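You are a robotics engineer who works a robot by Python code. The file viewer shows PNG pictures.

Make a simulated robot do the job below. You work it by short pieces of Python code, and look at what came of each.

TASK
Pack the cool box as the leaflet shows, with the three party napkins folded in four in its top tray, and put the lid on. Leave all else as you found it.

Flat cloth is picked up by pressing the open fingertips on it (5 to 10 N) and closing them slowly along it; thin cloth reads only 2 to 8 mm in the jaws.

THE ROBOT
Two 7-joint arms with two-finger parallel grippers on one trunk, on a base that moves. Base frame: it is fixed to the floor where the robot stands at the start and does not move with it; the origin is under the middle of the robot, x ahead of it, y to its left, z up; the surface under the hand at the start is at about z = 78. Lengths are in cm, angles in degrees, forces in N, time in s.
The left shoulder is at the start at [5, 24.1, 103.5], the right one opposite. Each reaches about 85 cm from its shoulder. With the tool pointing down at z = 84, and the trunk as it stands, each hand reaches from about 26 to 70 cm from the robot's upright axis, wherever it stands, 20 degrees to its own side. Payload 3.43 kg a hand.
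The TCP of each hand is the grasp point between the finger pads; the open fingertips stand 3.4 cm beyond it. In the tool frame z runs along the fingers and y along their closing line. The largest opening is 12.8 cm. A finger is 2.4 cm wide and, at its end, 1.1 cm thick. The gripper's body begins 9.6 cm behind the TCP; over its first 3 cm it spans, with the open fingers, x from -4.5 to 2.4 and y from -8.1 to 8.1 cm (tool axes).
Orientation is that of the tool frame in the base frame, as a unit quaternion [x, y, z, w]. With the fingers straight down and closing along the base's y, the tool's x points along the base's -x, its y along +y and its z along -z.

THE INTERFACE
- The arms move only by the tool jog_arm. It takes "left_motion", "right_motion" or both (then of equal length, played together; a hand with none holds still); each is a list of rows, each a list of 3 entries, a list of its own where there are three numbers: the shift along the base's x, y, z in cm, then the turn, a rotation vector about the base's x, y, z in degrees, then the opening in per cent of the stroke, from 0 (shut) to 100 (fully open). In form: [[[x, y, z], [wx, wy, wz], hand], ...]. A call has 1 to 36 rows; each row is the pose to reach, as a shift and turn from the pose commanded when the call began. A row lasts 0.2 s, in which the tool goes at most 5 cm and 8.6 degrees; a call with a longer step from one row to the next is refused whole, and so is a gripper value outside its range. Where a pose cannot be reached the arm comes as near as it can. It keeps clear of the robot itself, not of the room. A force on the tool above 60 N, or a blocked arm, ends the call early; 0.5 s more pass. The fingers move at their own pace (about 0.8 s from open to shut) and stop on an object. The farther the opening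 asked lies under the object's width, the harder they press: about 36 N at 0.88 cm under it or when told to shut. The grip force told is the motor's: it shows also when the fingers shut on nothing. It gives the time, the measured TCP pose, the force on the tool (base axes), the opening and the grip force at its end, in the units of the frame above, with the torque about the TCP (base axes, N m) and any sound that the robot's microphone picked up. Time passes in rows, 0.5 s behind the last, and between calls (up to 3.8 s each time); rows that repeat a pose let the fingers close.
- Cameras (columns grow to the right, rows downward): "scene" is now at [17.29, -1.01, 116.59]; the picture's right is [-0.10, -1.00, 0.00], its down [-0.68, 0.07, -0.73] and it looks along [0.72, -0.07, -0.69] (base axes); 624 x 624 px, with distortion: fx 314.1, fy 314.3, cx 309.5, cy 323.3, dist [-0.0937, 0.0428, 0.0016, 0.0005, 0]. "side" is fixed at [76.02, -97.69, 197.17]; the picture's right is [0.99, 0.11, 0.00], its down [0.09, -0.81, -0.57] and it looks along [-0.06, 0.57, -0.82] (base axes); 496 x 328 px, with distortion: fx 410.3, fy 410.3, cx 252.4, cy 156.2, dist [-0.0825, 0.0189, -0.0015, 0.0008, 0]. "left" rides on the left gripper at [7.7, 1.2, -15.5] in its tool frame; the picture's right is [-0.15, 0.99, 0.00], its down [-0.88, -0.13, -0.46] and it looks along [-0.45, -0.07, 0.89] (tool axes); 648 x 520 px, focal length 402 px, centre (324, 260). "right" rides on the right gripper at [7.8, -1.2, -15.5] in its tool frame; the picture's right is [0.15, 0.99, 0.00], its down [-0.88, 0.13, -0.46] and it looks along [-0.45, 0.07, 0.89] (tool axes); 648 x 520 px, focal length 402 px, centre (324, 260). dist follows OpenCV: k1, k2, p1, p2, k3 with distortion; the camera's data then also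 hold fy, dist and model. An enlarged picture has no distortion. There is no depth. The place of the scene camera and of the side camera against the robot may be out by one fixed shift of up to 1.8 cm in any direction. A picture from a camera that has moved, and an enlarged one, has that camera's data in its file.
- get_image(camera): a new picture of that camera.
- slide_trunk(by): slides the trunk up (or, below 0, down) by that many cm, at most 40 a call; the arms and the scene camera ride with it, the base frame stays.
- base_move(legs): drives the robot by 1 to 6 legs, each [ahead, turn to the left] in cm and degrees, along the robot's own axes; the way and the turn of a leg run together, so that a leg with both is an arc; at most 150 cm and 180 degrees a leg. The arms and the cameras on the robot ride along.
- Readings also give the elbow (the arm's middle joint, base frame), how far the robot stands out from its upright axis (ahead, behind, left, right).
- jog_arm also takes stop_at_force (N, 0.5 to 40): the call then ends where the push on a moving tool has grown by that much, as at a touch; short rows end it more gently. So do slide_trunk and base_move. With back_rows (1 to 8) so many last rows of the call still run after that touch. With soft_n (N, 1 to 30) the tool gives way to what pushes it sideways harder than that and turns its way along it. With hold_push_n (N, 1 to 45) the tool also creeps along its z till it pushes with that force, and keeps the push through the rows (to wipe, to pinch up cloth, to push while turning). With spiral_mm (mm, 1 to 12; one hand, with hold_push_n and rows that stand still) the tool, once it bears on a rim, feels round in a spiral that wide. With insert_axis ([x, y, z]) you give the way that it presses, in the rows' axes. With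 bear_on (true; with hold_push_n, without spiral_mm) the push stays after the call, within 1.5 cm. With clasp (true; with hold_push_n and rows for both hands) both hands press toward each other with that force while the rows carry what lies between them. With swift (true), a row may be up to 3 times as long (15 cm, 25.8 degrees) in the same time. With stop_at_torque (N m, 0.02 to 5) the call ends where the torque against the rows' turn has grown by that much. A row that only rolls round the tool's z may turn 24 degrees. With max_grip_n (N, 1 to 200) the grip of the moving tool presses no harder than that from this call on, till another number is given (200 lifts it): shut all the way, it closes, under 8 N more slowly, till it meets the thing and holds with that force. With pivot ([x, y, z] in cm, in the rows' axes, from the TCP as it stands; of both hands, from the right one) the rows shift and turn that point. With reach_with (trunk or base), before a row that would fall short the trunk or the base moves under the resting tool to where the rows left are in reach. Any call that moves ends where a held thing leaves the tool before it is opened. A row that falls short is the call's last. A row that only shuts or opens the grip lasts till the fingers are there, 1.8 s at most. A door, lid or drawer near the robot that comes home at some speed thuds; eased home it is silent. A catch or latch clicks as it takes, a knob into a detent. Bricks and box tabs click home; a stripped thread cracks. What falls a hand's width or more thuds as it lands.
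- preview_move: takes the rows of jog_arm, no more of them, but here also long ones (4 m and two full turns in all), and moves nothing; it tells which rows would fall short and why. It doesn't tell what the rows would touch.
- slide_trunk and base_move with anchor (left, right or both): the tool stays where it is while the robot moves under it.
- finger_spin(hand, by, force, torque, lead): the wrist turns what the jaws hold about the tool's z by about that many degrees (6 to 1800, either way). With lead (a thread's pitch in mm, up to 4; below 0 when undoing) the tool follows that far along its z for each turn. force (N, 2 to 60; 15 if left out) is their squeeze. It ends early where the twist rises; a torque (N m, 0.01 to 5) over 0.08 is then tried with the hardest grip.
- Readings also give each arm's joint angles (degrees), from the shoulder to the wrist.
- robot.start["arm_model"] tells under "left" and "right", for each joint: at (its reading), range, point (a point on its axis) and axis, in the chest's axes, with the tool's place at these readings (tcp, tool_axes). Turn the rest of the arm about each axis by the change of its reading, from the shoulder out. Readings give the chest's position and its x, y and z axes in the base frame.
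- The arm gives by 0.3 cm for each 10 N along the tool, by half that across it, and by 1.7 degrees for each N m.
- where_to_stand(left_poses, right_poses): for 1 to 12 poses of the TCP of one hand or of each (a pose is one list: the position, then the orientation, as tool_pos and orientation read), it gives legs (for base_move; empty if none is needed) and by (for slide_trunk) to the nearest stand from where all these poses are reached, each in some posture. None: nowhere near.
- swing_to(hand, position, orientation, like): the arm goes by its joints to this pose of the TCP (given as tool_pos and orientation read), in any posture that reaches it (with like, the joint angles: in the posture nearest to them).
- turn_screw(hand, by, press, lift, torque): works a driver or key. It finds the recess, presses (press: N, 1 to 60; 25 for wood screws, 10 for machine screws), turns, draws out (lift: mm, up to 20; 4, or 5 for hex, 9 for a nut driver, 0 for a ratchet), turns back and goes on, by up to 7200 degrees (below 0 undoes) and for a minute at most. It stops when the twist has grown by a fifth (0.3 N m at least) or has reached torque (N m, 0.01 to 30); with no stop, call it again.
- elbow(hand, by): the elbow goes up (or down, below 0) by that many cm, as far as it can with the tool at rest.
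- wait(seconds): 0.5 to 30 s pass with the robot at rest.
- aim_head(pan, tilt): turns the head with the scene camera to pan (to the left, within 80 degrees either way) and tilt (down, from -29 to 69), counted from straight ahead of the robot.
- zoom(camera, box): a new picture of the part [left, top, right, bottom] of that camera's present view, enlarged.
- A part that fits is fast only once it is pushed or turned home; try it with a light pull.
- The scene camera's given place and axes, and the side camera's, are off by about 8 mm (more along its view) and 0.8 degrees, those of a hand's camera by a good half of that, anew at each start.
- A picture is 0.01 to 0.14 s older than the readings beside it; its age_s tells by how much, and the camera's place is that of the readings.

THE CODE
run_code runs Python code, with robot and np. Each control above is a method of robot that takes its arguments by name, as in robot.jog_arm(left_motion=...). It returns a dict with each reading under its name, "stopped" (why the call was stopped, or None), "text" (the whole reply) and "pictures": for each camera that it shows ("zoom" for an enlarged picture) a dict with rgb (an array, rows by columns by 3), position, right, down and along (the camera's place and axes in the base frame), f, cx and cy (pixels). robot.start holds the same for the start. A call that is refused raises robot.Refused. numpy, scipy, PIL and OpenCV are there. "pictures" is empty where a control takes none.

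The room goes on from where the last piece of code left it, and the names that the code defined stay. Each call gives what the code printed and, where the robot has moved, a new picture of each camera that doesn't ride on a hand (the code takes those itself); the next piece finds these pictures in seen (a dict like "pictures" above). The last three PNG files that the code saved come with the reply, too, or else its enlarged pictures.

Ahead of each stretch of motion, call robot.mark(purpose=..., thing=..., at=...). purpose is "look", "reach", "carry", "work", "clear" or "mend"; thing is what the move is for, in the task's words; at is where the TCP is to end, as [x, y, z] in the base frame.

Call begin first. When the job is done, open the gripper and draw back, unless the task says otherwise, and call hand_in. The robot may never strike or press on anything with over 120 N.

Request:
begin()

```text
The code runs in /workdir/runs/start0.
t: 0.0
left_tool_pos: [51.22, 19.23, 104.39]
left_orientation: [-0.001, 1.0, 0.001, 0.0]
left_force: [0.0, 0.0, 0.0]
left_torque: [0.0, 0.0, 0.0]
left_gripper_width: 12.81
left_grip_force: 0.1
left_joint angles: [132.8, 25.3, -117.4, 69.0, -52.6, 98.4, -142.8]
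left_elbow: [26.7, 35.7, 122.4]
right_tool_pos: [33.73, -15.86, 105.16]
right_orientation: [0.0, 1.0, 0.001, 0.0]
right_force: [0.0, 0.0, 0.0]
right_torque: [0.0, 0.0, 0.0]
right_gripper_width: 12.81
right_grip_force: 0.1
right_joint angles: [143.3, 39.5, -104.8, 108.0, -45.6, 97.5, -113.9]
right_elbow: [20.4, -42.3, 123.4]
trunk travel left (down, up): [-20.7, 19.5]
robot x, y, heading: [-0.09, -0.02, 0.1]
stands out: [56.0, 28.0, 43.0, 49.0]
chest position: [-0.0, 0.0, 103.53]
chest axes: [[1.0, 0.0, 0.0], [0.0, 1.0, 0.0], [0.0, 0.0, 1.0]]
head pan, tilt: [-5.6, 43.3]
at 0 s; pictures: scene, side
```

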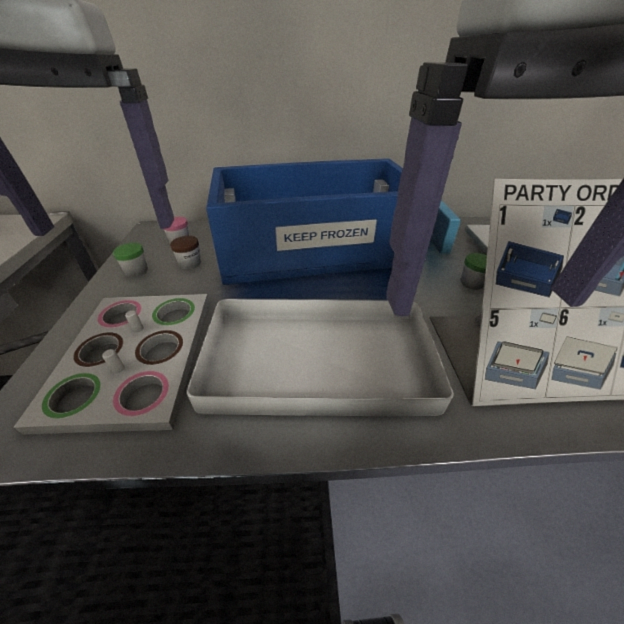

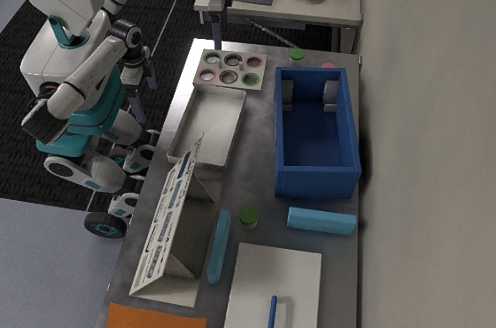

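```python
from PIL import Image
import cv2, json
print(robot.start.keys())
print(robot.start["arm_model"])
def save(p,name):
    Image.fromarray(p['rgb']).save(name)
r=robot.get_image(camera='left'); print(r['text']); pl=r['pictures']['left']; save(pl,'l.png')
r=robot.get_image(camera='right'); pr=r['pictures']['right']; save(pr,'r.png')
r=robot.zoom(camera='scene',box=[460,170,624,420]); save(r['pictures']['zoom'],'z.png')
print({k:v for k,v in pr.items() if k!='rgb'})
```

```text
dict_keys(['stopped', 'text', 't', 'left_tool_pos', 'left_orientation', 'left_force', 'left_torque', 'left_gripper_width', 'left_grip_force', 'left_joint angles', 'left_elbow', 'right_tool_pos', 'right_orientation', 'right_force', 'right_torque', 'right_gripper_width', 'right_grip_force', 'right_joint angles', 'right_elbow', 'trunk travel left (down, up)', 'robot x, y, heading', 'stands out', 'chest position', 'chest axes', 'head pan, tilt', 'pictures', 'arm_model'])
{'left': {'at': [132.8, 25.28, -117.35, 69.05, -52.58, 98.43, -142.78], 'range': [[-66.0, 170.0], [-23.0, 147.0], [-147.0, 147.0], [2.0, 144.0], [-164.0, 164.0], [-115.0, 115.0], [-172.0, 172.0]], 'point': [[5.0, 17.68, 0.0], [5.0, 24.12, 0.0], [11.17, 28.09, 5.71], [26.75, 35.75, 18.89], [35.14, 31.38, 21.49], [51.22, 19.2, 24.46], [51.22, 19.21, 18.96]], 'axis': [[0.0, -1.0, 0.0], [-0.6795, 0.0, 0.7337], [-0.6635, -0.427, -0.6144], [0.4595, 0.4155, -0.785], [-0.7887, 0.5973, -0.1455], [0.6036, 0.7973, 0.0011], [0.0001, -0.0015, 1.0]], 'slides': [False, False, False, False, False, False, False], 'tcp': [51.22, 19.23, 0.86], 'tool_axes': [[-1.0, -0.0016, 0.0001], [-0.0016, 1.0, 0.0015], [-0.0001, 0.0015, -1.0]]}, 'right': {'at': [143.29, 39.5, -104.77, 108.0, -45.56, 97.53, -113.93], 'range': [[-66.0, 170.0], [-23.0, 147.0], [-147.0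, 147.0], [2.0, 144.0], [-164.0, 164.0], [-115.0, 115.0], [-172.0, 172.0]], 'point': [[5.0, -17.67, 0.0], [5.0, -24.11, 0.0], [9.29, -30.03, 5.75], [20.44, -42.34, 19.86], [25.53, -34.39, 22.52], [33.72, -15.9, 25.23], [33.72, -15.89, 19.73]], 'axis': [[0.0, -1.0, 0.0], [0.8017, 0.0, -0.5977], [0.4612, -0.6361, 0.6186], [-0.6783, 0.1968, 0.708], [0.4015, 0.9062, 0.1328], [-0.9143, 0.405, 0.0005], [0.0003, 0.0018, -1.0]], 'slides': [False, False, False, False, False, False, False], 'tcp': [33.72, -15.86, 1.63], 'tool_axes': [[-1.0, -0.0007, -0.0003], [-0.0007, 1.0, 0.0018], [0.0003, 0.0018, -1.0]]}}
taken
{'position': array([ 26.02, -16.97, 120.61]), 'right': array([-0.1465,  0.9892,  0.0018]), 'down': array([0.8801, 0.1295, 0.4568]), 'along': array([ 0.4516,  0.0685, -0.8896]), 'f': 402.0, 'cx': 324.0, 'cy': 260.0, 'age_s': 0.025}
at 0 s; pictures: l.png, r.png, z.png
```

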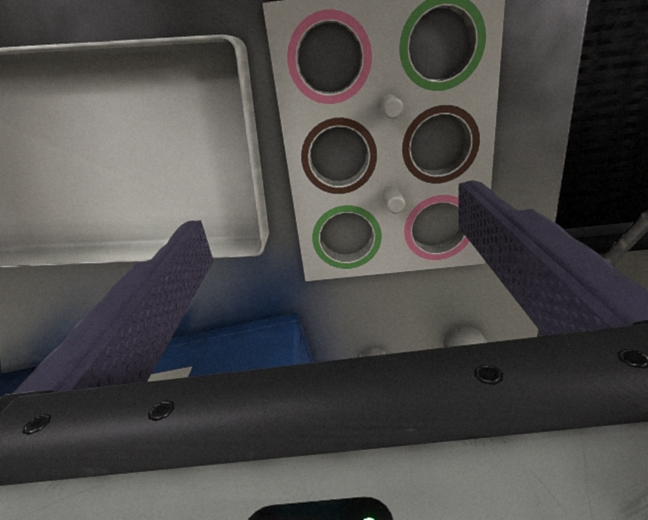

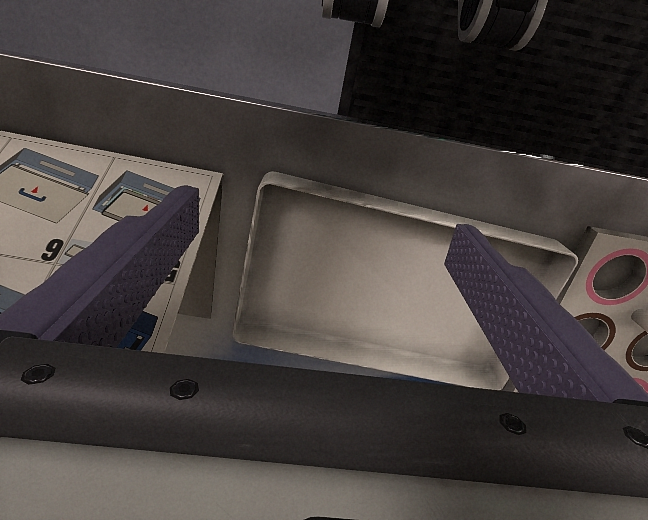

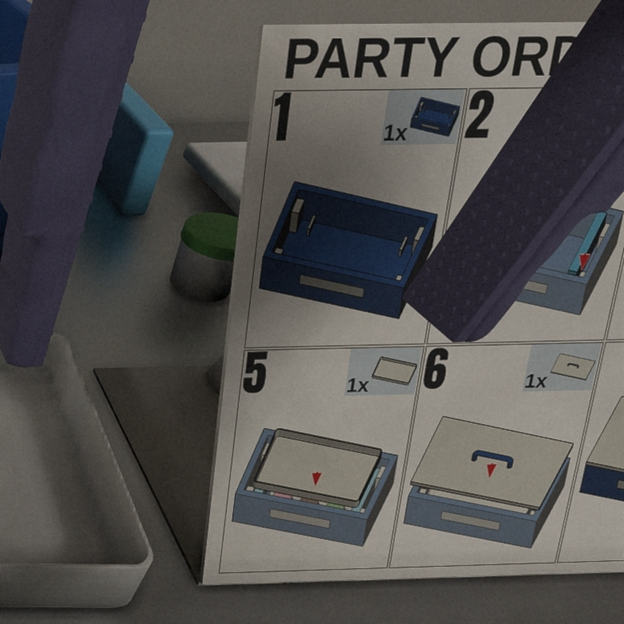

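```python
r=robot.zoom(camera='side',box=[90,30,390,328]); save(r['pictures']['zoom'],'zs.png')
robot.mark(purpose='look',thing='leaflet',at=[33.7,-15.9,105.2])
r=robot.aim_head(pan=-45,tilt=38); print(r['text'])
```

```text
t: 1.5
left_tool_pos: [51.22, 19.24, 104.39]
left_orientation: [-0.001, 1.0, 0.001, 0.0]
left_force: [0.0, 0.0, 0.0]
left_torque: [0.0, 0.01, -0.01]
left_gripper_width: 12.81
left_grip_force: 0.1
left_joint angles: [132.8, 25.3, -117.4, 69.0, -52.6, 98.4, -142.8]
left_elbow: [26.7, 35.7, 122.4]
right_tool_pos: [33.73, -15.86, 105.16]
right_orientation: [0.0, 1.0, 0.001, 0.0]
right_force: [0.0, 0.0, 0.0]
right_torque: [-0.02, -0.01, -0.01]
right_gripper_width: 12.81
right_grip_force: 0.1
right_joint angles: [143.3, 39.5, -104.8, 108.0, -45.6, 97.5, -113.9]
right_elbow: [20.4, -42.3, 123.4]
trunk travel left (down, up): [-20.7, 19.5]
robot x, y, heading: [-0.09, -0.02, 0.1]
stands out: [56.0, 28.0, 43.0, 49.0]
chest position: [-0.0, 0.0, 103.53]
chest axes: [[1.0, 0.0, 0.0], [0.0, 1.0, 0.0], [0.0, 0.0, 1.0]]
head pan, tilt: [-45.0, 38.0]
at 1 s; pictures: scene, side, zs.png
```

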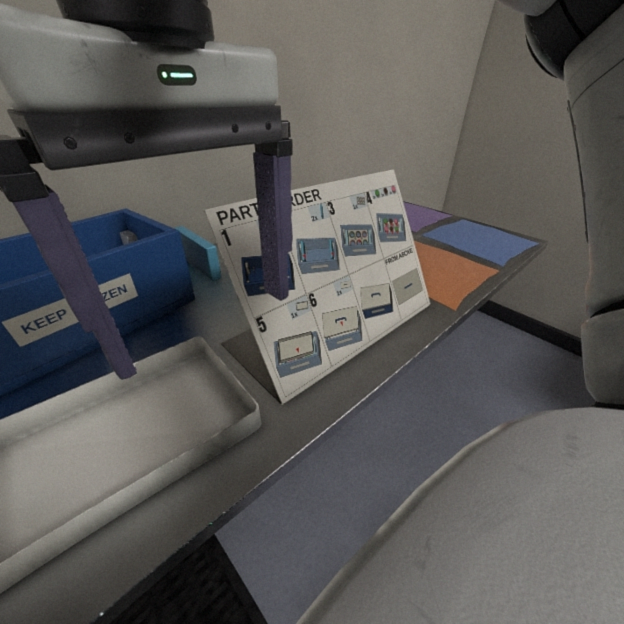

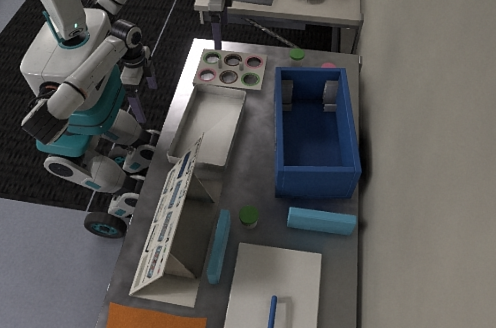

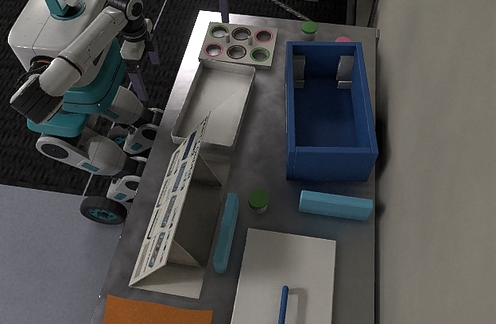

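```python
S1=dict(seen['scene']); SD=dict(seen['side'])
print({k:v for k,v in S1.items() if k!='rgb'})
print({k:v for k,v in SD.items() if k!='rgb'})
r=robot.zoom(camera='scene',box=[285,180,389,284]); save(r['pictures']['zoom'],'z1.png')
r=robot.zoom(camera='scene',box=[330,165,434,269]); save(r['pictures']['zoom'],'z2.png')
r=robot.zoom(camera='scene',box=[320,240,440,360]); save(r['pictures']['zoom'],'z3.png')
```

```text
{'position': array([ 14.7 ,  -7.68, 117.58]), 'right': array([-0.7067, -0.7075,  0.    ]), 'down': array([-0.4352,  0.4348, -0.7884]), 'along': array([ 0.5577, -0.5572, -0.6152]), 'f': 314.1, 'cx': 309.5, 'cy': 323.3, 'fy': 314.3, 'dist': array([-0.0937,  0.0428,  0.0016,  0.0005,  0.    ]), 'model': 'radial', 'age_s': 0.047}
{'position': array([ 76.02, -97.69, 197.17]), 'right': array([0.9936, 0.113 , 0.    ]), 'down': array([ 0.0926, -0.8146, -0.5726]), 'along': array([-0.0647,  0.5689, -0.8199]), 'f': 410.3, 'cx': 252.4, 'cy': 156.2, 'fy': 410.3, 'dist': array([-0.0825,  0.0189, -0.0015,  0.0008,  0.    ]), 'model': 'radial', 'age_s': 0.046}
at 1 s; pictures: z1.png, z2.png, z3.png
```

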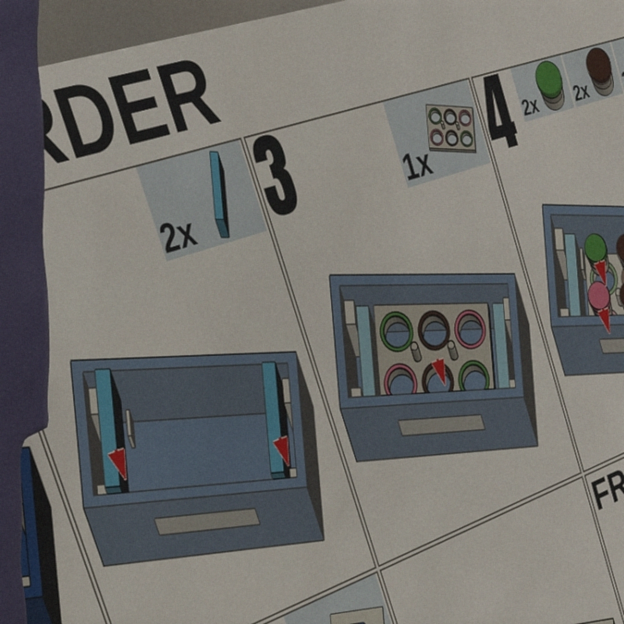

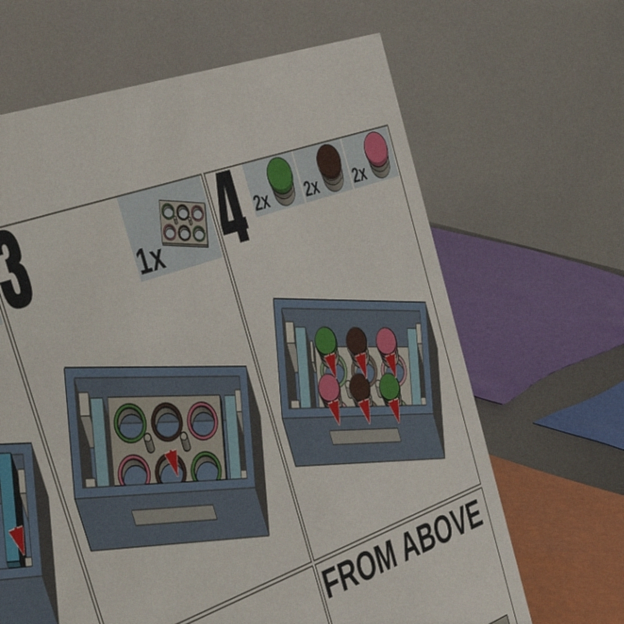

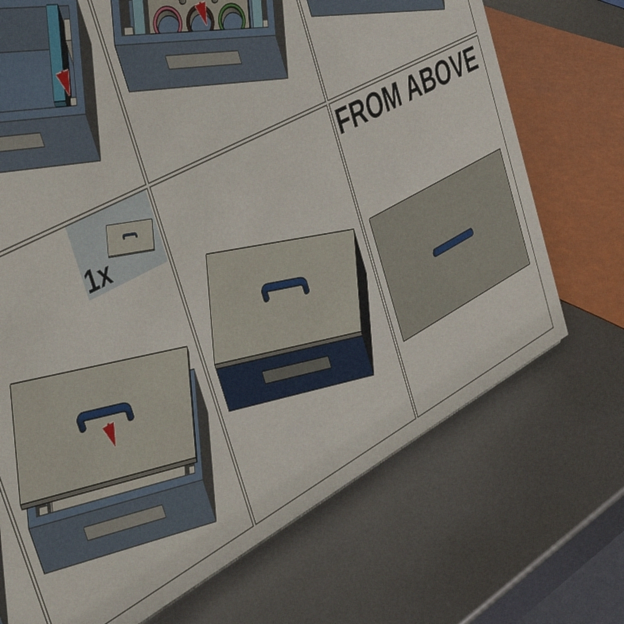

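```python
r=robot.zoom(camera='scene',box=[390,170,560,340]); save(r['pictures']['zoom'],'z1.png'); ZN=r['pictures']['zoom']
r=robot.zoom(camera='side',box=[255,40,385,200]); save(r['pictures']['zoom'],'z2.png'); ZB=r['pictures']['zoom']
r=robot.zoom(camera='side',box=[170,170,370,328]); save(r['pictures']['zoom'],'z3.png'); ZI=r['pictures']['zoom']
print({k:v for k,v in ZB.items() if k!='rgb'}, ZB['rgb'].shape)
```

```text
{'position': array([ 76.02, -97.69, 197.17]), 'right': array([0.9936, 0.113 , 0.    ]), 'down': array([ 0.0926, -0.8146, -0.5726]), 'along': array([-0.0647,  0.5689, -0.8199]), 'f': 821.3, 'cx': 110.8, 'cy': 235.5, 'age_s': 0.046} (324, 496, 3)
at 1 s; pictures: z1.png, z2.png, z3.png
```

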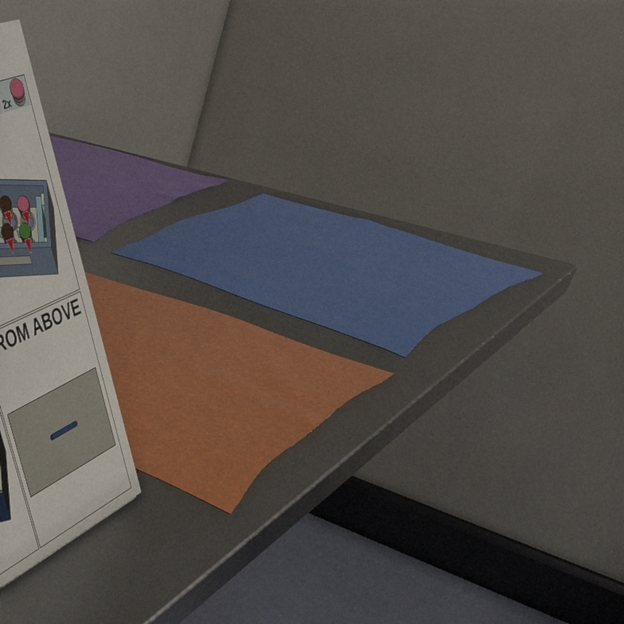

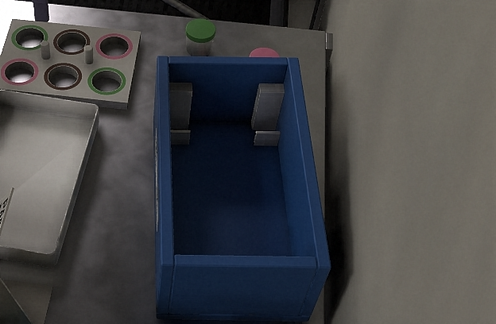

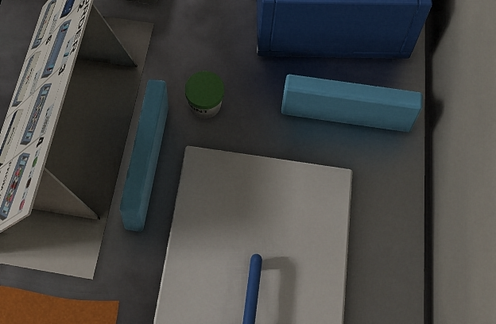

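```python
from scipy.spatial.transform import Rotation as Rot
from PIL import ImageDraw
def K_(p): return np.array([[p['f'],0,p['cx']],[0,p.get('fy',p['f']),p['cy']],[0,0,1.]])
def D_(p): return np.array(p['dist'],float) if 'dist' in p else np.zeros(5)
def Rc(p):
    M=np.array([p['right'],p['down'],p['along']],float)
    U,_,V=np.linalg.svd(M); return U@V
def ray(p,uv):
    n=cv2.undistortPointsIter(np.array([[uv]],float),K_(p),D_(p),None,None,(3,100,1e-10))[0,0]
    d=Rc(p).T@np.array([n[0],n[1],1.]); return d/np.linalg.norm(d)
def onz(p,uv,z):
    d=ray(p,uv); o=np.array(p['position'],float); return o+d*(z-o[2])/d[2]
def proj(p,P):
    P=np.atleast_2d(np.array(P,float)); c=(P-np.array(p['position']))@Rc(p).T
    x=c[:,0]/c[:,2]; y=c[:,1]/c[:,2]; k=D_(p); r2=x*x+y*y
    rad=1+k[0]*r2+k[1]*r2**2+k[4]*r2**3
    xd=x*rad+2*k[2]*x*y+k[3]*(r2+2*x*x); yd=y*rad+k[2]*(r2+2*y*y)+2*k[3]*x*y
    K=K_(p); uv=np.c_[K[0,0]*xd+K[0,2],K[1,1]*yd+K[1,2]]
    uv[c[:,2]<=0]=-1e4
    return uv
def tri(obs):
    A=np.zeros((3,3));b=np.zeros(3)
    for p,uv in obs:
        d=ray(p,uv);M=np.eye(3)-np.outer(d,d);A+=M;b+=M@np.array(p['position'])
    X=np.linalg.solve(A,b)
    return X,[round(float(np.linalg.norm(np.cross(X-np.array(p['position']),ray(p,uv)))),2) for p,uv in obs]
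def topview(p,z,x0,x1,y0,y1,s=8,grid=5,gain=1.0):
    # up = +x, left = +y
    H=int((x1-x0)*s);W=int((y1-y0)*s)
    jj,ii=np.meshgrid(np.arange(W),np.arange(H))
    P=np.c_[(x1-ii/s).ravel(),(y1-jj/s).ravel(),np.full(H*W,z)]
    uv=proj(p,P).astype(np.float32)
    im=cv2.remap(p['rgb'],uv[:,0].reshape(H,W),uv[:,1].reshape(H,W),cv2.INTER_CUBIC)
    im=np.clip(im.astype(float)*gain,0,255).astype(np.uint8)
    I=Image.fromarray(im);d=ImageDraw.Draw(I,'RGBA')
    if grid:
        for x in np.arange(np.ceil(x0/grid)*grid,x1+.01,grid):
            d.line([(0,(x1-x)*s),(W,(x1-x)*s)],fill=(255,255,0,60));d.text((2,(x1-x)*s),'%g'%x,fill=(255,255,0,255))
        for y in np.arange(np.ceil(y0/grid)*grid,y1+.01,grid):
            d.line([((y1-y)*s,0),((y1-y)*s,H)],fill=(255,255,0,60));d.text(((y1-y)*s+2,2),'%g'%y,fill=(255,255,0,255))
    return I
S0=robot.start['pictures']['scene']
topview(S0,78,20,95,-60,50,s=9,gain=1.4).save('t0.png')
topview(S1,78,20,95,-140,-10,s=8,gain=1.4).save('t1.png')
topview(SD,78,20,95,-80,50,s=8,gain=1.4).save('t2.png')
```

```text
at 1 s; pictures: t0.png, t1.png, t2.png
```

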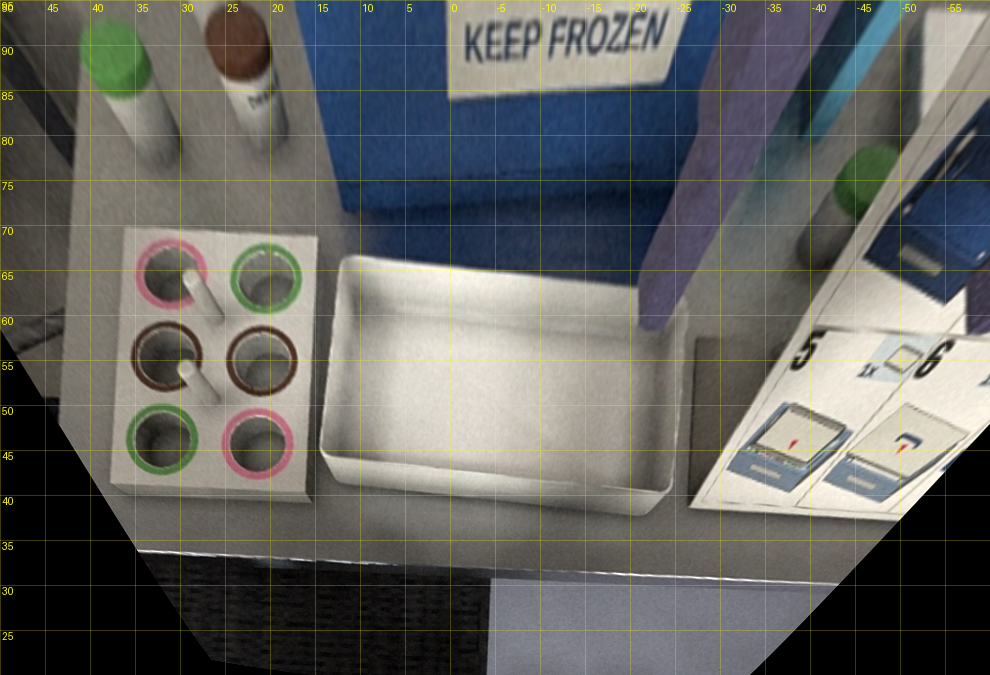

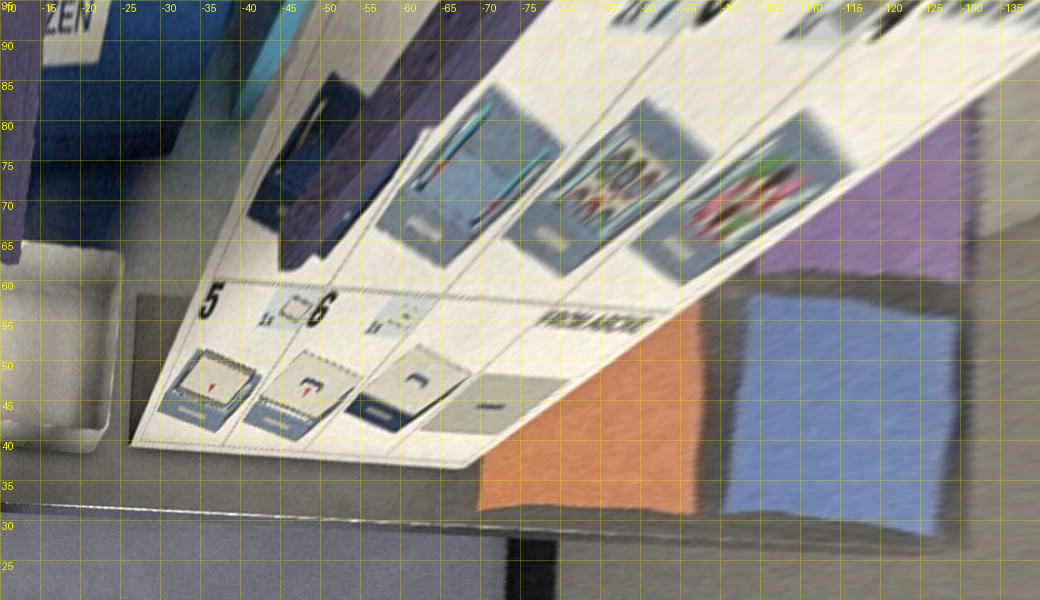

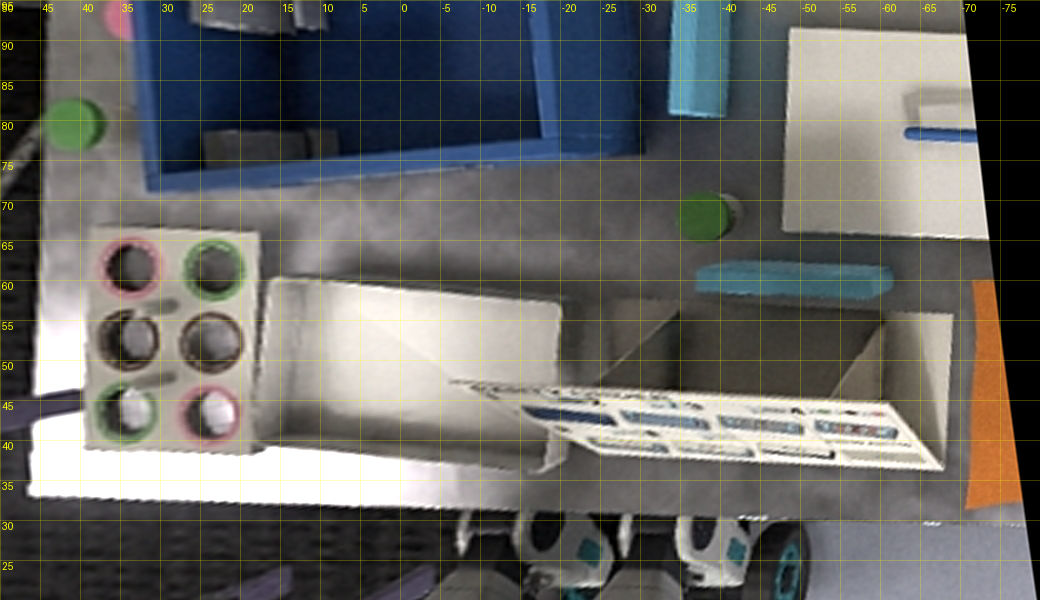

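```python
r=robot.zoom(camera='scene',box=[215,215,345,345]); save(r['pictures']['zoom'],'z1.png')
r=robot.zoom(camera='scene',box=[255,290,365,400]); save(r['pictures']['zoom'],'z2.png')
r=robot.zoom(camera='scene',box=[140,195,260,315]); save(r['pictures']['zoom'],'z3.png')
```

```text
at 1 s; pictures: z1.png, z2.png, z3.png
```

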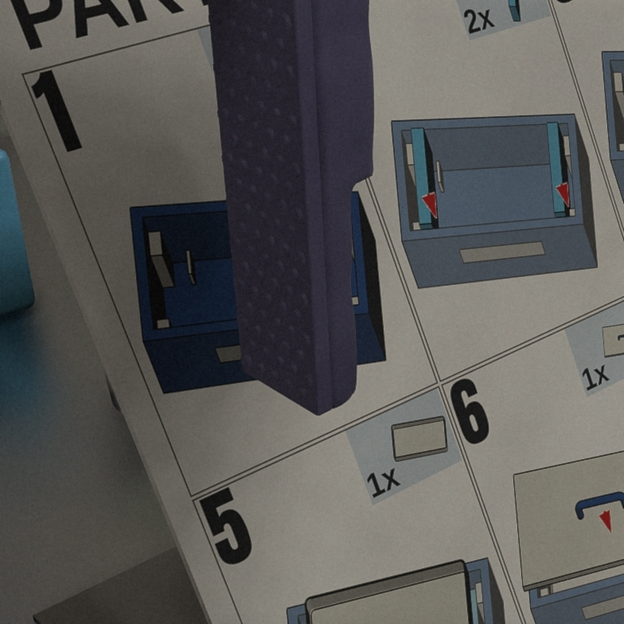

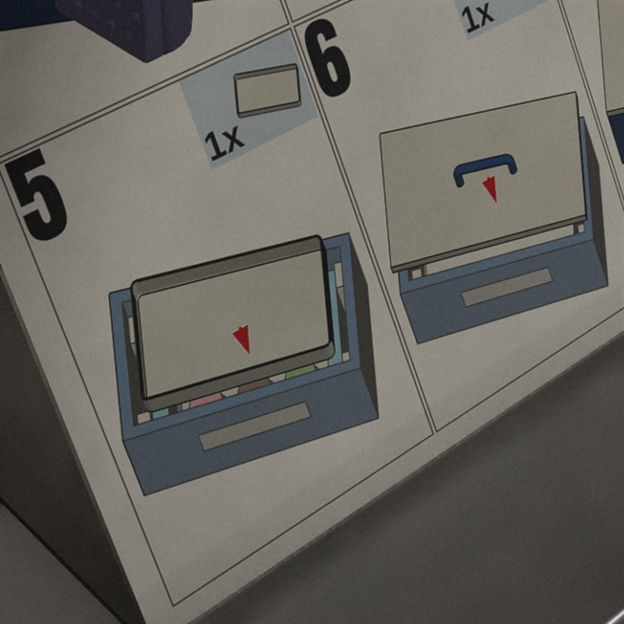

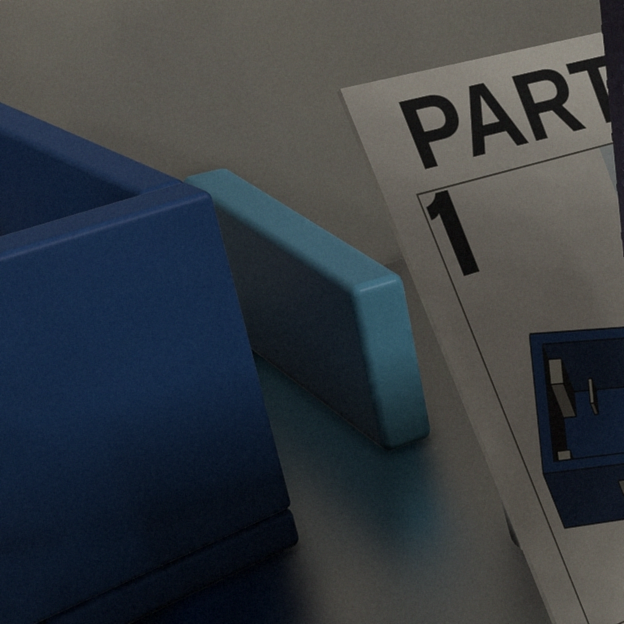

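```python
robot.mark(purpose='look',thing='cups',at=[51.2,19.2,104.4])
r=robot.aim_head(pan=12,tilt=36)
S2=robot.get_image(camera='scene')['pictures']['scene']
r=robot.zoom(camera='scene',box=[190,230,330,370]); save(r['pictures']['zoom'],'z1.png'); ZC=r['pictures']['zoom']
r=robot.zoom(camera='side',box=[280,35,360,88]); save(r['pictures']['zoom'],'z2.png'); ZC2=r['pictures']['zoom']
```

```text
at 3 s; pictures: scene, side, z1.png, z2.png
```

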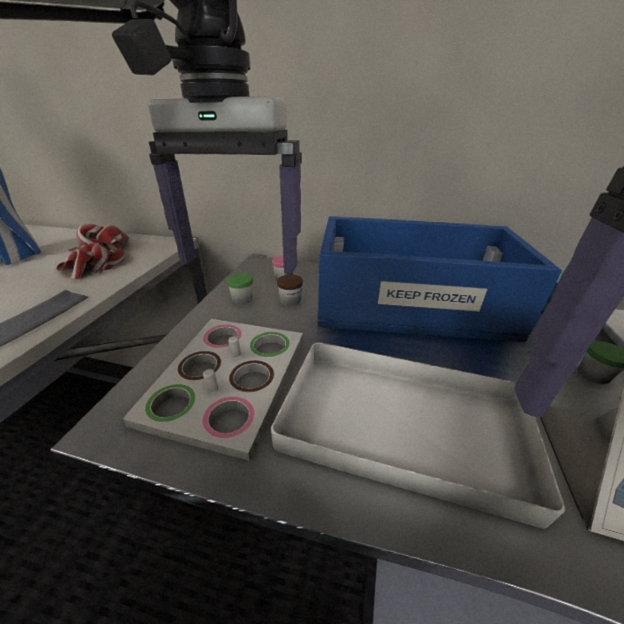

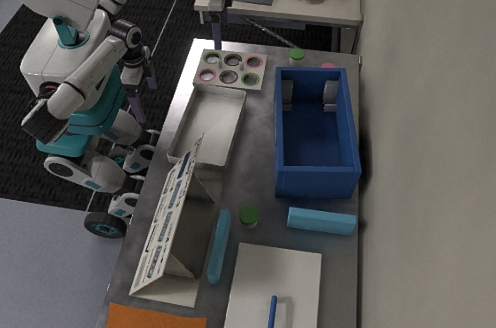

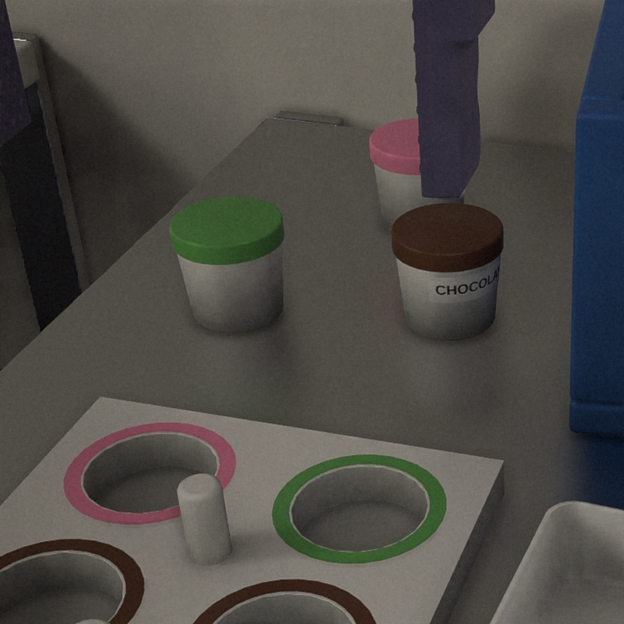

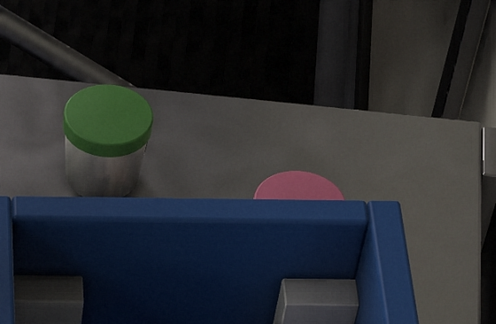

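```python
r=robot.zoom(camera='side',box=[0,0,240,250]); save(r['pictures']['zoom'],'z1.png')
r=robot.zoom(camera='scene',box=[305,195,575,365]); save(r['pictures']['zoom'],'z2.png'); ZB2=r['pictures']['zoom']
r=robot.zoom(camera='side',box=[270,60,370,126]); save(r['pictures']['zoom'],'z3.png'); ZB3=r['pictures']['zoom']
q=[0,1,0,0]
for P in ([86,10,86],[92,28,83],[86,-25,88],[68,-39,83]):
    print(P, robot.where_to_stand(left_poses=[P+q])['text'] if P[1]>0 else robot.where_to_stand(right_poses=[P+q])['text'])
```

```text
[86, 10, 86] legs: [[0.0, 45.0], [21.21, 0.0], [0.0, -135.0]]
by: -10.0
[92, 28, 83] legs: [[0.0, 63.4], [33.54, 0.0], [0.0, -153.4]]
by: -10.0
[86, -25, 88] legs: [[0.0, -56.3], [27.04, 0.0], [0.0, 146.3]]
by: -10.0
[68, -39, 83] legs: [[0.0, -26.6], [16.77, 0.0], [0.0, 26.6]]
by: 0.0
at 3 s; pictures: scene, side, z1.png, z2.png, z3.png
```

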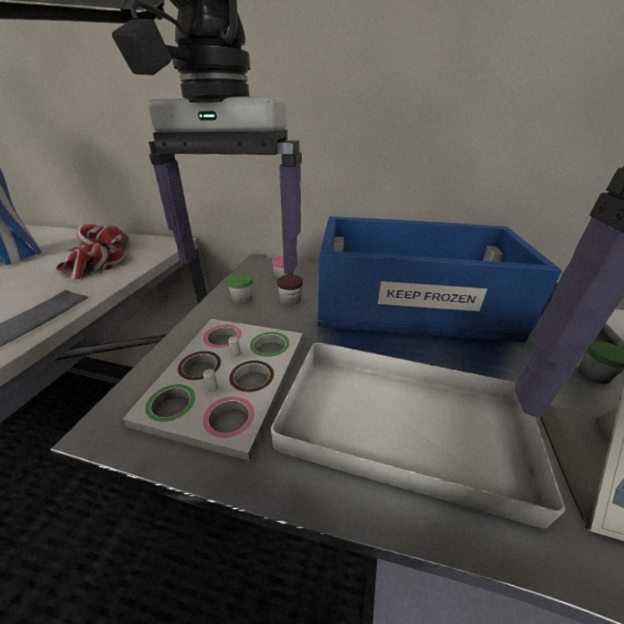

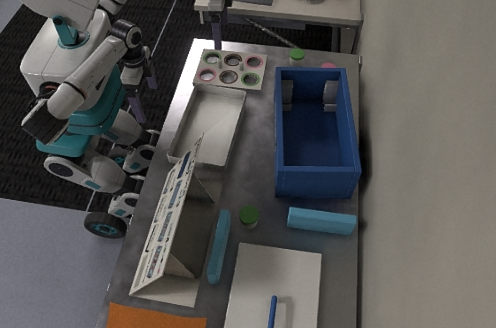

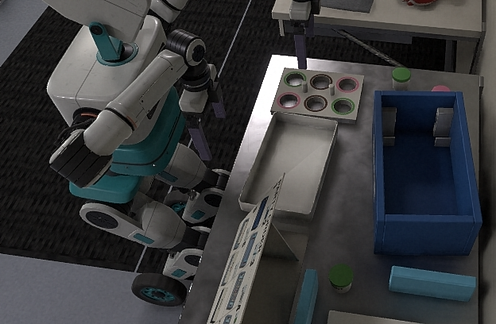

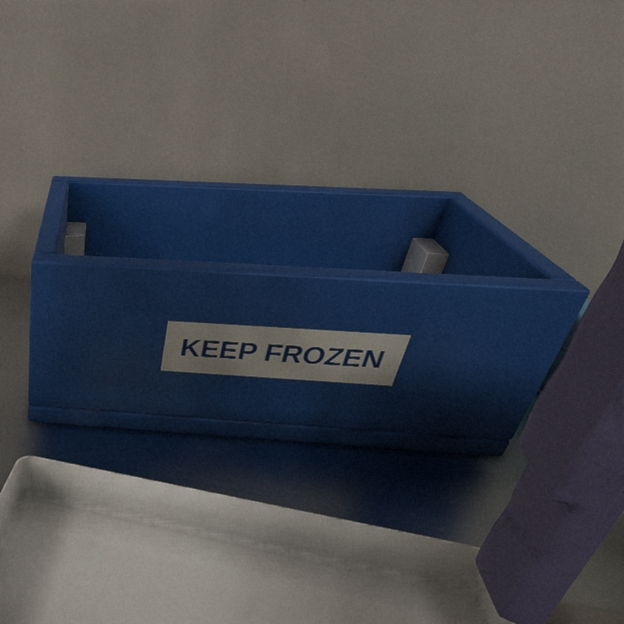

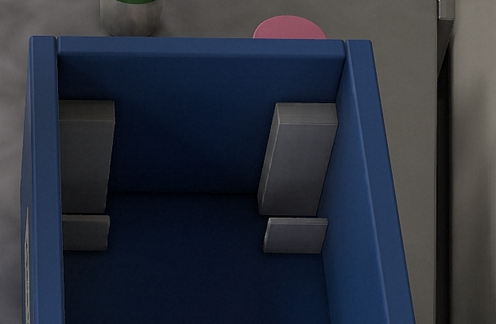

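```python
np.set_printoptions(precision=2,suppress=True,linewidth=150)
for n,a,b in [('FL',(32,258),(156,57)),('BL',(53,177),(299,58)),('BR',(463,192),(331,266)),('FR',(590,289),(159,264))]:
    print(n,*tri([(ZB2,a),(ZB,b)]))
print('FRb',*tri([(ZB2,(502,456)),(ZB,(157,318))]))
print('holder', *tri([(ZC,(100,397)),(ZB,(140,30))]), *tri([(ZC,(503,460)),(ZB,(128,102))]))
print('green cup',*tri([(ZC,(227,221)),(ZC2,(108,114))]))
print('leaflet top',*tri([(S1,(205,209)),(SD,(203,132))]),*tri([(S1,(394,169)),(SD,(164,274))]))
print('leaflet bot',*tri([(S1,(430,305)),(SD,(129,295))]))
print('table corner',*tri([(S2,(52,447)),(SD,(194,39))]))
print('wheel',onz(SD,(104,227),10), 'waist', onz(SD,(110,112),80), onz(SD,(126,100),80))
def crop(p,box,s=4,name='c.png',gain=1.3,grid=10):
    im=np.clip(p['rgb'].astype(float)*gain,0,255).astype(np.uint8)
    I=Image.fromarray(im).crop(box).resize(((box[2]-box[0])*s,(box[3]-box[1])*s),Image.BICUBIC)
    d=ImageDraw.Draw(I,'RGBA')
    if grid:
        for u in range(-(-box[0]//grid)*grid,box[2],grid):
            X=(u-box[0]+.5)*s; d.line([(X,0),(X,6)],fill=(255,255,0,255)); d.line([(X,0),(X,I.size[1])],fill=(255,255,0,35)); d.text((X+2,6),str(u),fill=(255,255,0,255))
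        for v in range(-(-box[1]//grid)*grid,box[3],grid):
            Y=(v-box[1]+.5)*s; d.line([(0,Y),(I.size[0],Y)],fill=(255,255,0,35)); d.text((2,Y),str(v),fill=(255,255,0,255))
    if name: I.save(name)
    return I
r=robot.zoom(camera='side',box=[20,70,190,250]); ZR=r['pictures']['zoom']; crop(ZR,(80,0,420,324),3,'c.png',1.5,20)
```

```text
FL [71.5  12.02 95.03] [0.53, 0.53]
BL [96.82 14.53 94.43] [1.05, 1.05]
BR [100.47 -29.32  94.43] [1.05, 1.05]
FR [ 75.34 -31.34  94.61] [0.5, 0.5]
FRb [ 75.57 -31.33  77.95] [0.79, 0.79]
holder [66.86 34.7  80.52] [1.01, 1.01] [66.29 14.43 80.22] [0.85, 0.85]
green cup [79.33 32.77 83.82] [0.99, 0.99]
leaflet top [ 53.59 -26.87 104.67] [0.17, 0.17] [ 51.67 -68.79 103.91] [0.33, 0.33]
leaflet bot [ 36.39 -67.93  77.66] [0.0, 0.0]
table corner [33.94 43.4  79.17] [0.43, 0.43]
wheel [ -8.02 -19.46  10.  ] waist [10.51 -2.14 80.  ] [14.87  4.53 80.  ]
at 3 s; pictures: c.png
```

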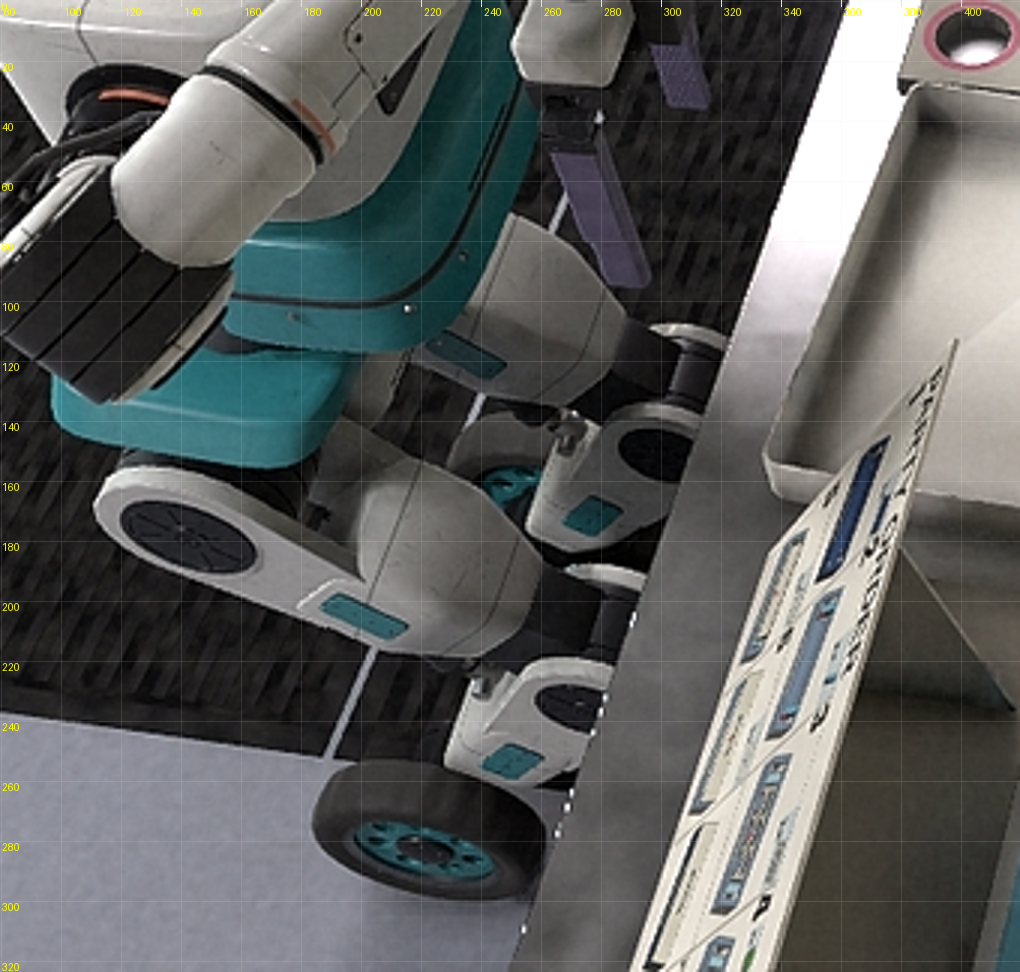

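```python
AM=robot.start['arm_model']
def fk(h,q,full=False):
    m=AM[h]; R=np.eye(3); t=np.zeros(3); pts=[]; axs=[]
    for i in range(7):
        a=np.array(m['axis'][i]);a=a/np.linalg.norm(a);p=np.array(m['point'][i])
        pts.append(R@p+t); axs.append(R@a)
        Ri=Rot.from_rotvec(a*np.radians(q[i]-m['at'][i])).as_matrix()
        t=R@(p-Ri@p)+t; R=R@Ri
    P=R@np.array(m['tcp'])+t; RR=R@np.array(m['tool_axes']).T
    return (P,RR,np.array(pts),np.array(axs)) if full else (P,RR)
for q4 in (2,10,20,30,40):
    q=list(AM['left']['at']);q[3]=q4
    P,RR,pts,_=fk('left',q,True); print(q4,np.linalg.norm(pts[5]-pts[1]))
r=robot.zoom(camera='side',box=[45,85,165,165]); ZR2=r['pictures']['zoom']; crop(ZR2,(0,0,496,324),2,'c.png',1.5,20)
for uv in [(215,117),(215,102),(234,85),(177,105),(180,155),(198,125),(142,178),(272,235),(222,283),(250,254)]:
    d=ray(ZR,uv);o=np.array(ZR['position'])
    print(uv,[ (o+d*(y-o[1])/d[1]).round(1).tolist() for y in (-22,-16,-12,-8,0)])
for uv in [(355,10),(495,15)]:
    print([onz(pr,uv,z).round(1).tolist() for z in (30,40,50)])
```

```text
2 61.05816330102662
10 61.11412591186402
20 60.765599384830516
30 59.95473827235197
40 58.68771902230933
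(215, 117) [[17.2, -22.0, 92.1], [12.5, -16.0, 83.8], [9.4, -12.0, 78.3], [6.3, -8.0, 72.7], [0.1, 0.0, 61.6]]
(215, 102) [[18.6, -22.0, 96.7], [14.1, -16.0, 88.8], [11.0, -12.0, 83.5], [8.0, -8.0, 78.2], [2.0, 0.0, 67.6]]
(234, 85) [[23.7, -22.0, 102.1], [19.6, -16.0, 94.6], [16.8, -12.0, 89.6], [14.1, -8.0, 84.5], [8.5, 0.0, 74.5]]
(177, 105) [[10.8, -22.0, 94.8], [5.7, -16.0, 86.7], [2.2, -12.0, 81.3], [-1.2, -8.0, 75.9], [-8.1, 0.0, 65.0]]
(180, 155) [[5.3, -22.0, 77.9], [-0.3, -16.0, 68.5], [-4.0, -12.0, 62.1], [-7.8, -8.0, 55.8], [-15.2, 0.0, 43.2]]
(198, 125) [[12.9, -22.0, 89.1], [7.9, -16.0, 80.5], [4.5, -12.0, 74.8], [1.2, -8.0, 69.1], [-5.5, 0.0, 57.6]]
(142, 178) [[-7.0, -22.0, 67.2], [-13.6, -16.0, 56.9], [-18.0, -12.0, 50.0], [-22.4, -8.0, 43.2], [-31.2, 0.0, 29.4]]
(272, 235) [[16.7, -22.0, 46.5], [11.9, -16.0, 34.5], [8.8, -12.0, 26.6], [5.7, -8.0, 18.6], [-0.6, 0.0, 2.7]]
(222, 283) [[-5.6, -22.0, 14.2], [-12.0, -16.0, -0.3], [-16.3, -12.0, -9.9], [-20.7, -8.0, -19.6], [-29.3, 0.0, -38.9]]
(250, 254) [[8.0, -22.0, 34.7], [2.7, -16.0, 21.9], [-0.9, -12.0, 13.3], [-4.5, -8.0, 4.7], [-11.7, 0.0, -12.5]]
[[17.8, -12.0, 30.0], [18.7, -12.6, 40.0], [19.6, -13.1, 50.0]]
[[14.6, 14.9, 30.0], [15.9, 11.4, 40.0], [17.1, 7.9, 50.0]]
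at 3 s; pictures: c.png
```

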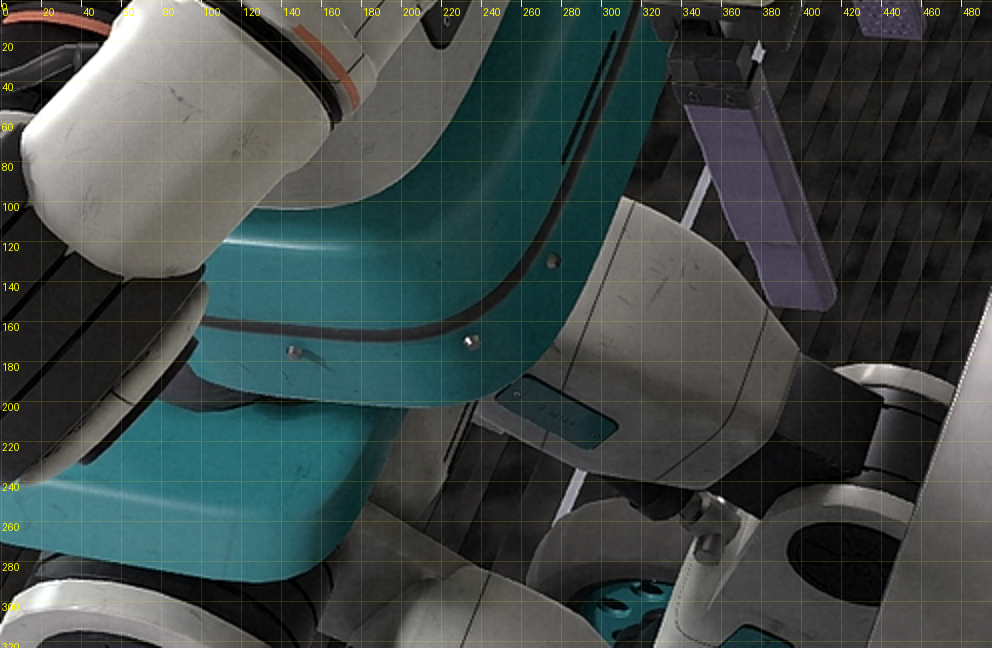

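```python
ST={}
def upd(r):
    for k,v in r.items():
        if k not in('pictures','text'): ST[k]=v
    return r
def show(r,hands=('left','right')):
    upd(r)
    print('t',r.get('t'),'stopped:',r.get('stopped'),'base',r.get('robot x, y, heading'),'chest',r.get('chest position'))
    for h in hands:
        print(' ',h,'pos',r[h+'_tool_pos'],'q',r[h+'_orientation'],'F',r[h+'_force'],'T',r[h+'_torque'],'w',r[h+'_gripper_width'],'gf',r[h+'_grip_force'],'\n     J',r[h+'_joint angles'],'elbow',r[h+'_elbow'])
    known=('t:','left_','right_','trunk travel','robot x','stands out','chest ','head pan')
    ex=[l for l in r['text'].split('\n') if not l.startswith(known)]
    if ex: print('  TEXT:',' | '.join(ex))
    return r
robot.mark(purpose='reach',thing='ice pack',at=[33.7,-15.9,117.2])
r=show(robot.slide_trunk(by=12)); print(r['stands out'])
r=robot.zoom(camera='side',box=[20,40,190,250]); ZR3=r['pictures']['zoom']; crop(ZR3,(80,0,420,324),3,'c.png',1.5,20)
```

```text
t 5.1 stopped: None base [-0.09, -0.02, 0.1] chest [0.02, 0.0, 115.53]
  left pos [51.23, 19.26, 116.27] q [-0.001, 1.0, 0.001, -0.001] F [-0.5, 0.1, -2.3] T [0.0, -0.23, -0.16] w 12.81 gf 0.0 
     J [132.8, 25.4, -117.5, 69.2, -52.6, 98.3, -142.7] elbow [26.8, 35.8, 134.4]
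  right pos [33.73, -15.88, 117.07] q [0.0, 1.0, 0.001, 0.0] F [0.6, -1.0, 1.4] T [0.26, 0.01, -0.05] w 12.81 gf 0.0 
     J [143.2, 39.6, -104.7, 108.1, -45.6, 97.5, -113.9] elbow [20.5, -42.4, 135.3]
[56.0, 28.0, 43.0, 49.0]
at 5 s; pictures: scene, side, c.png
```

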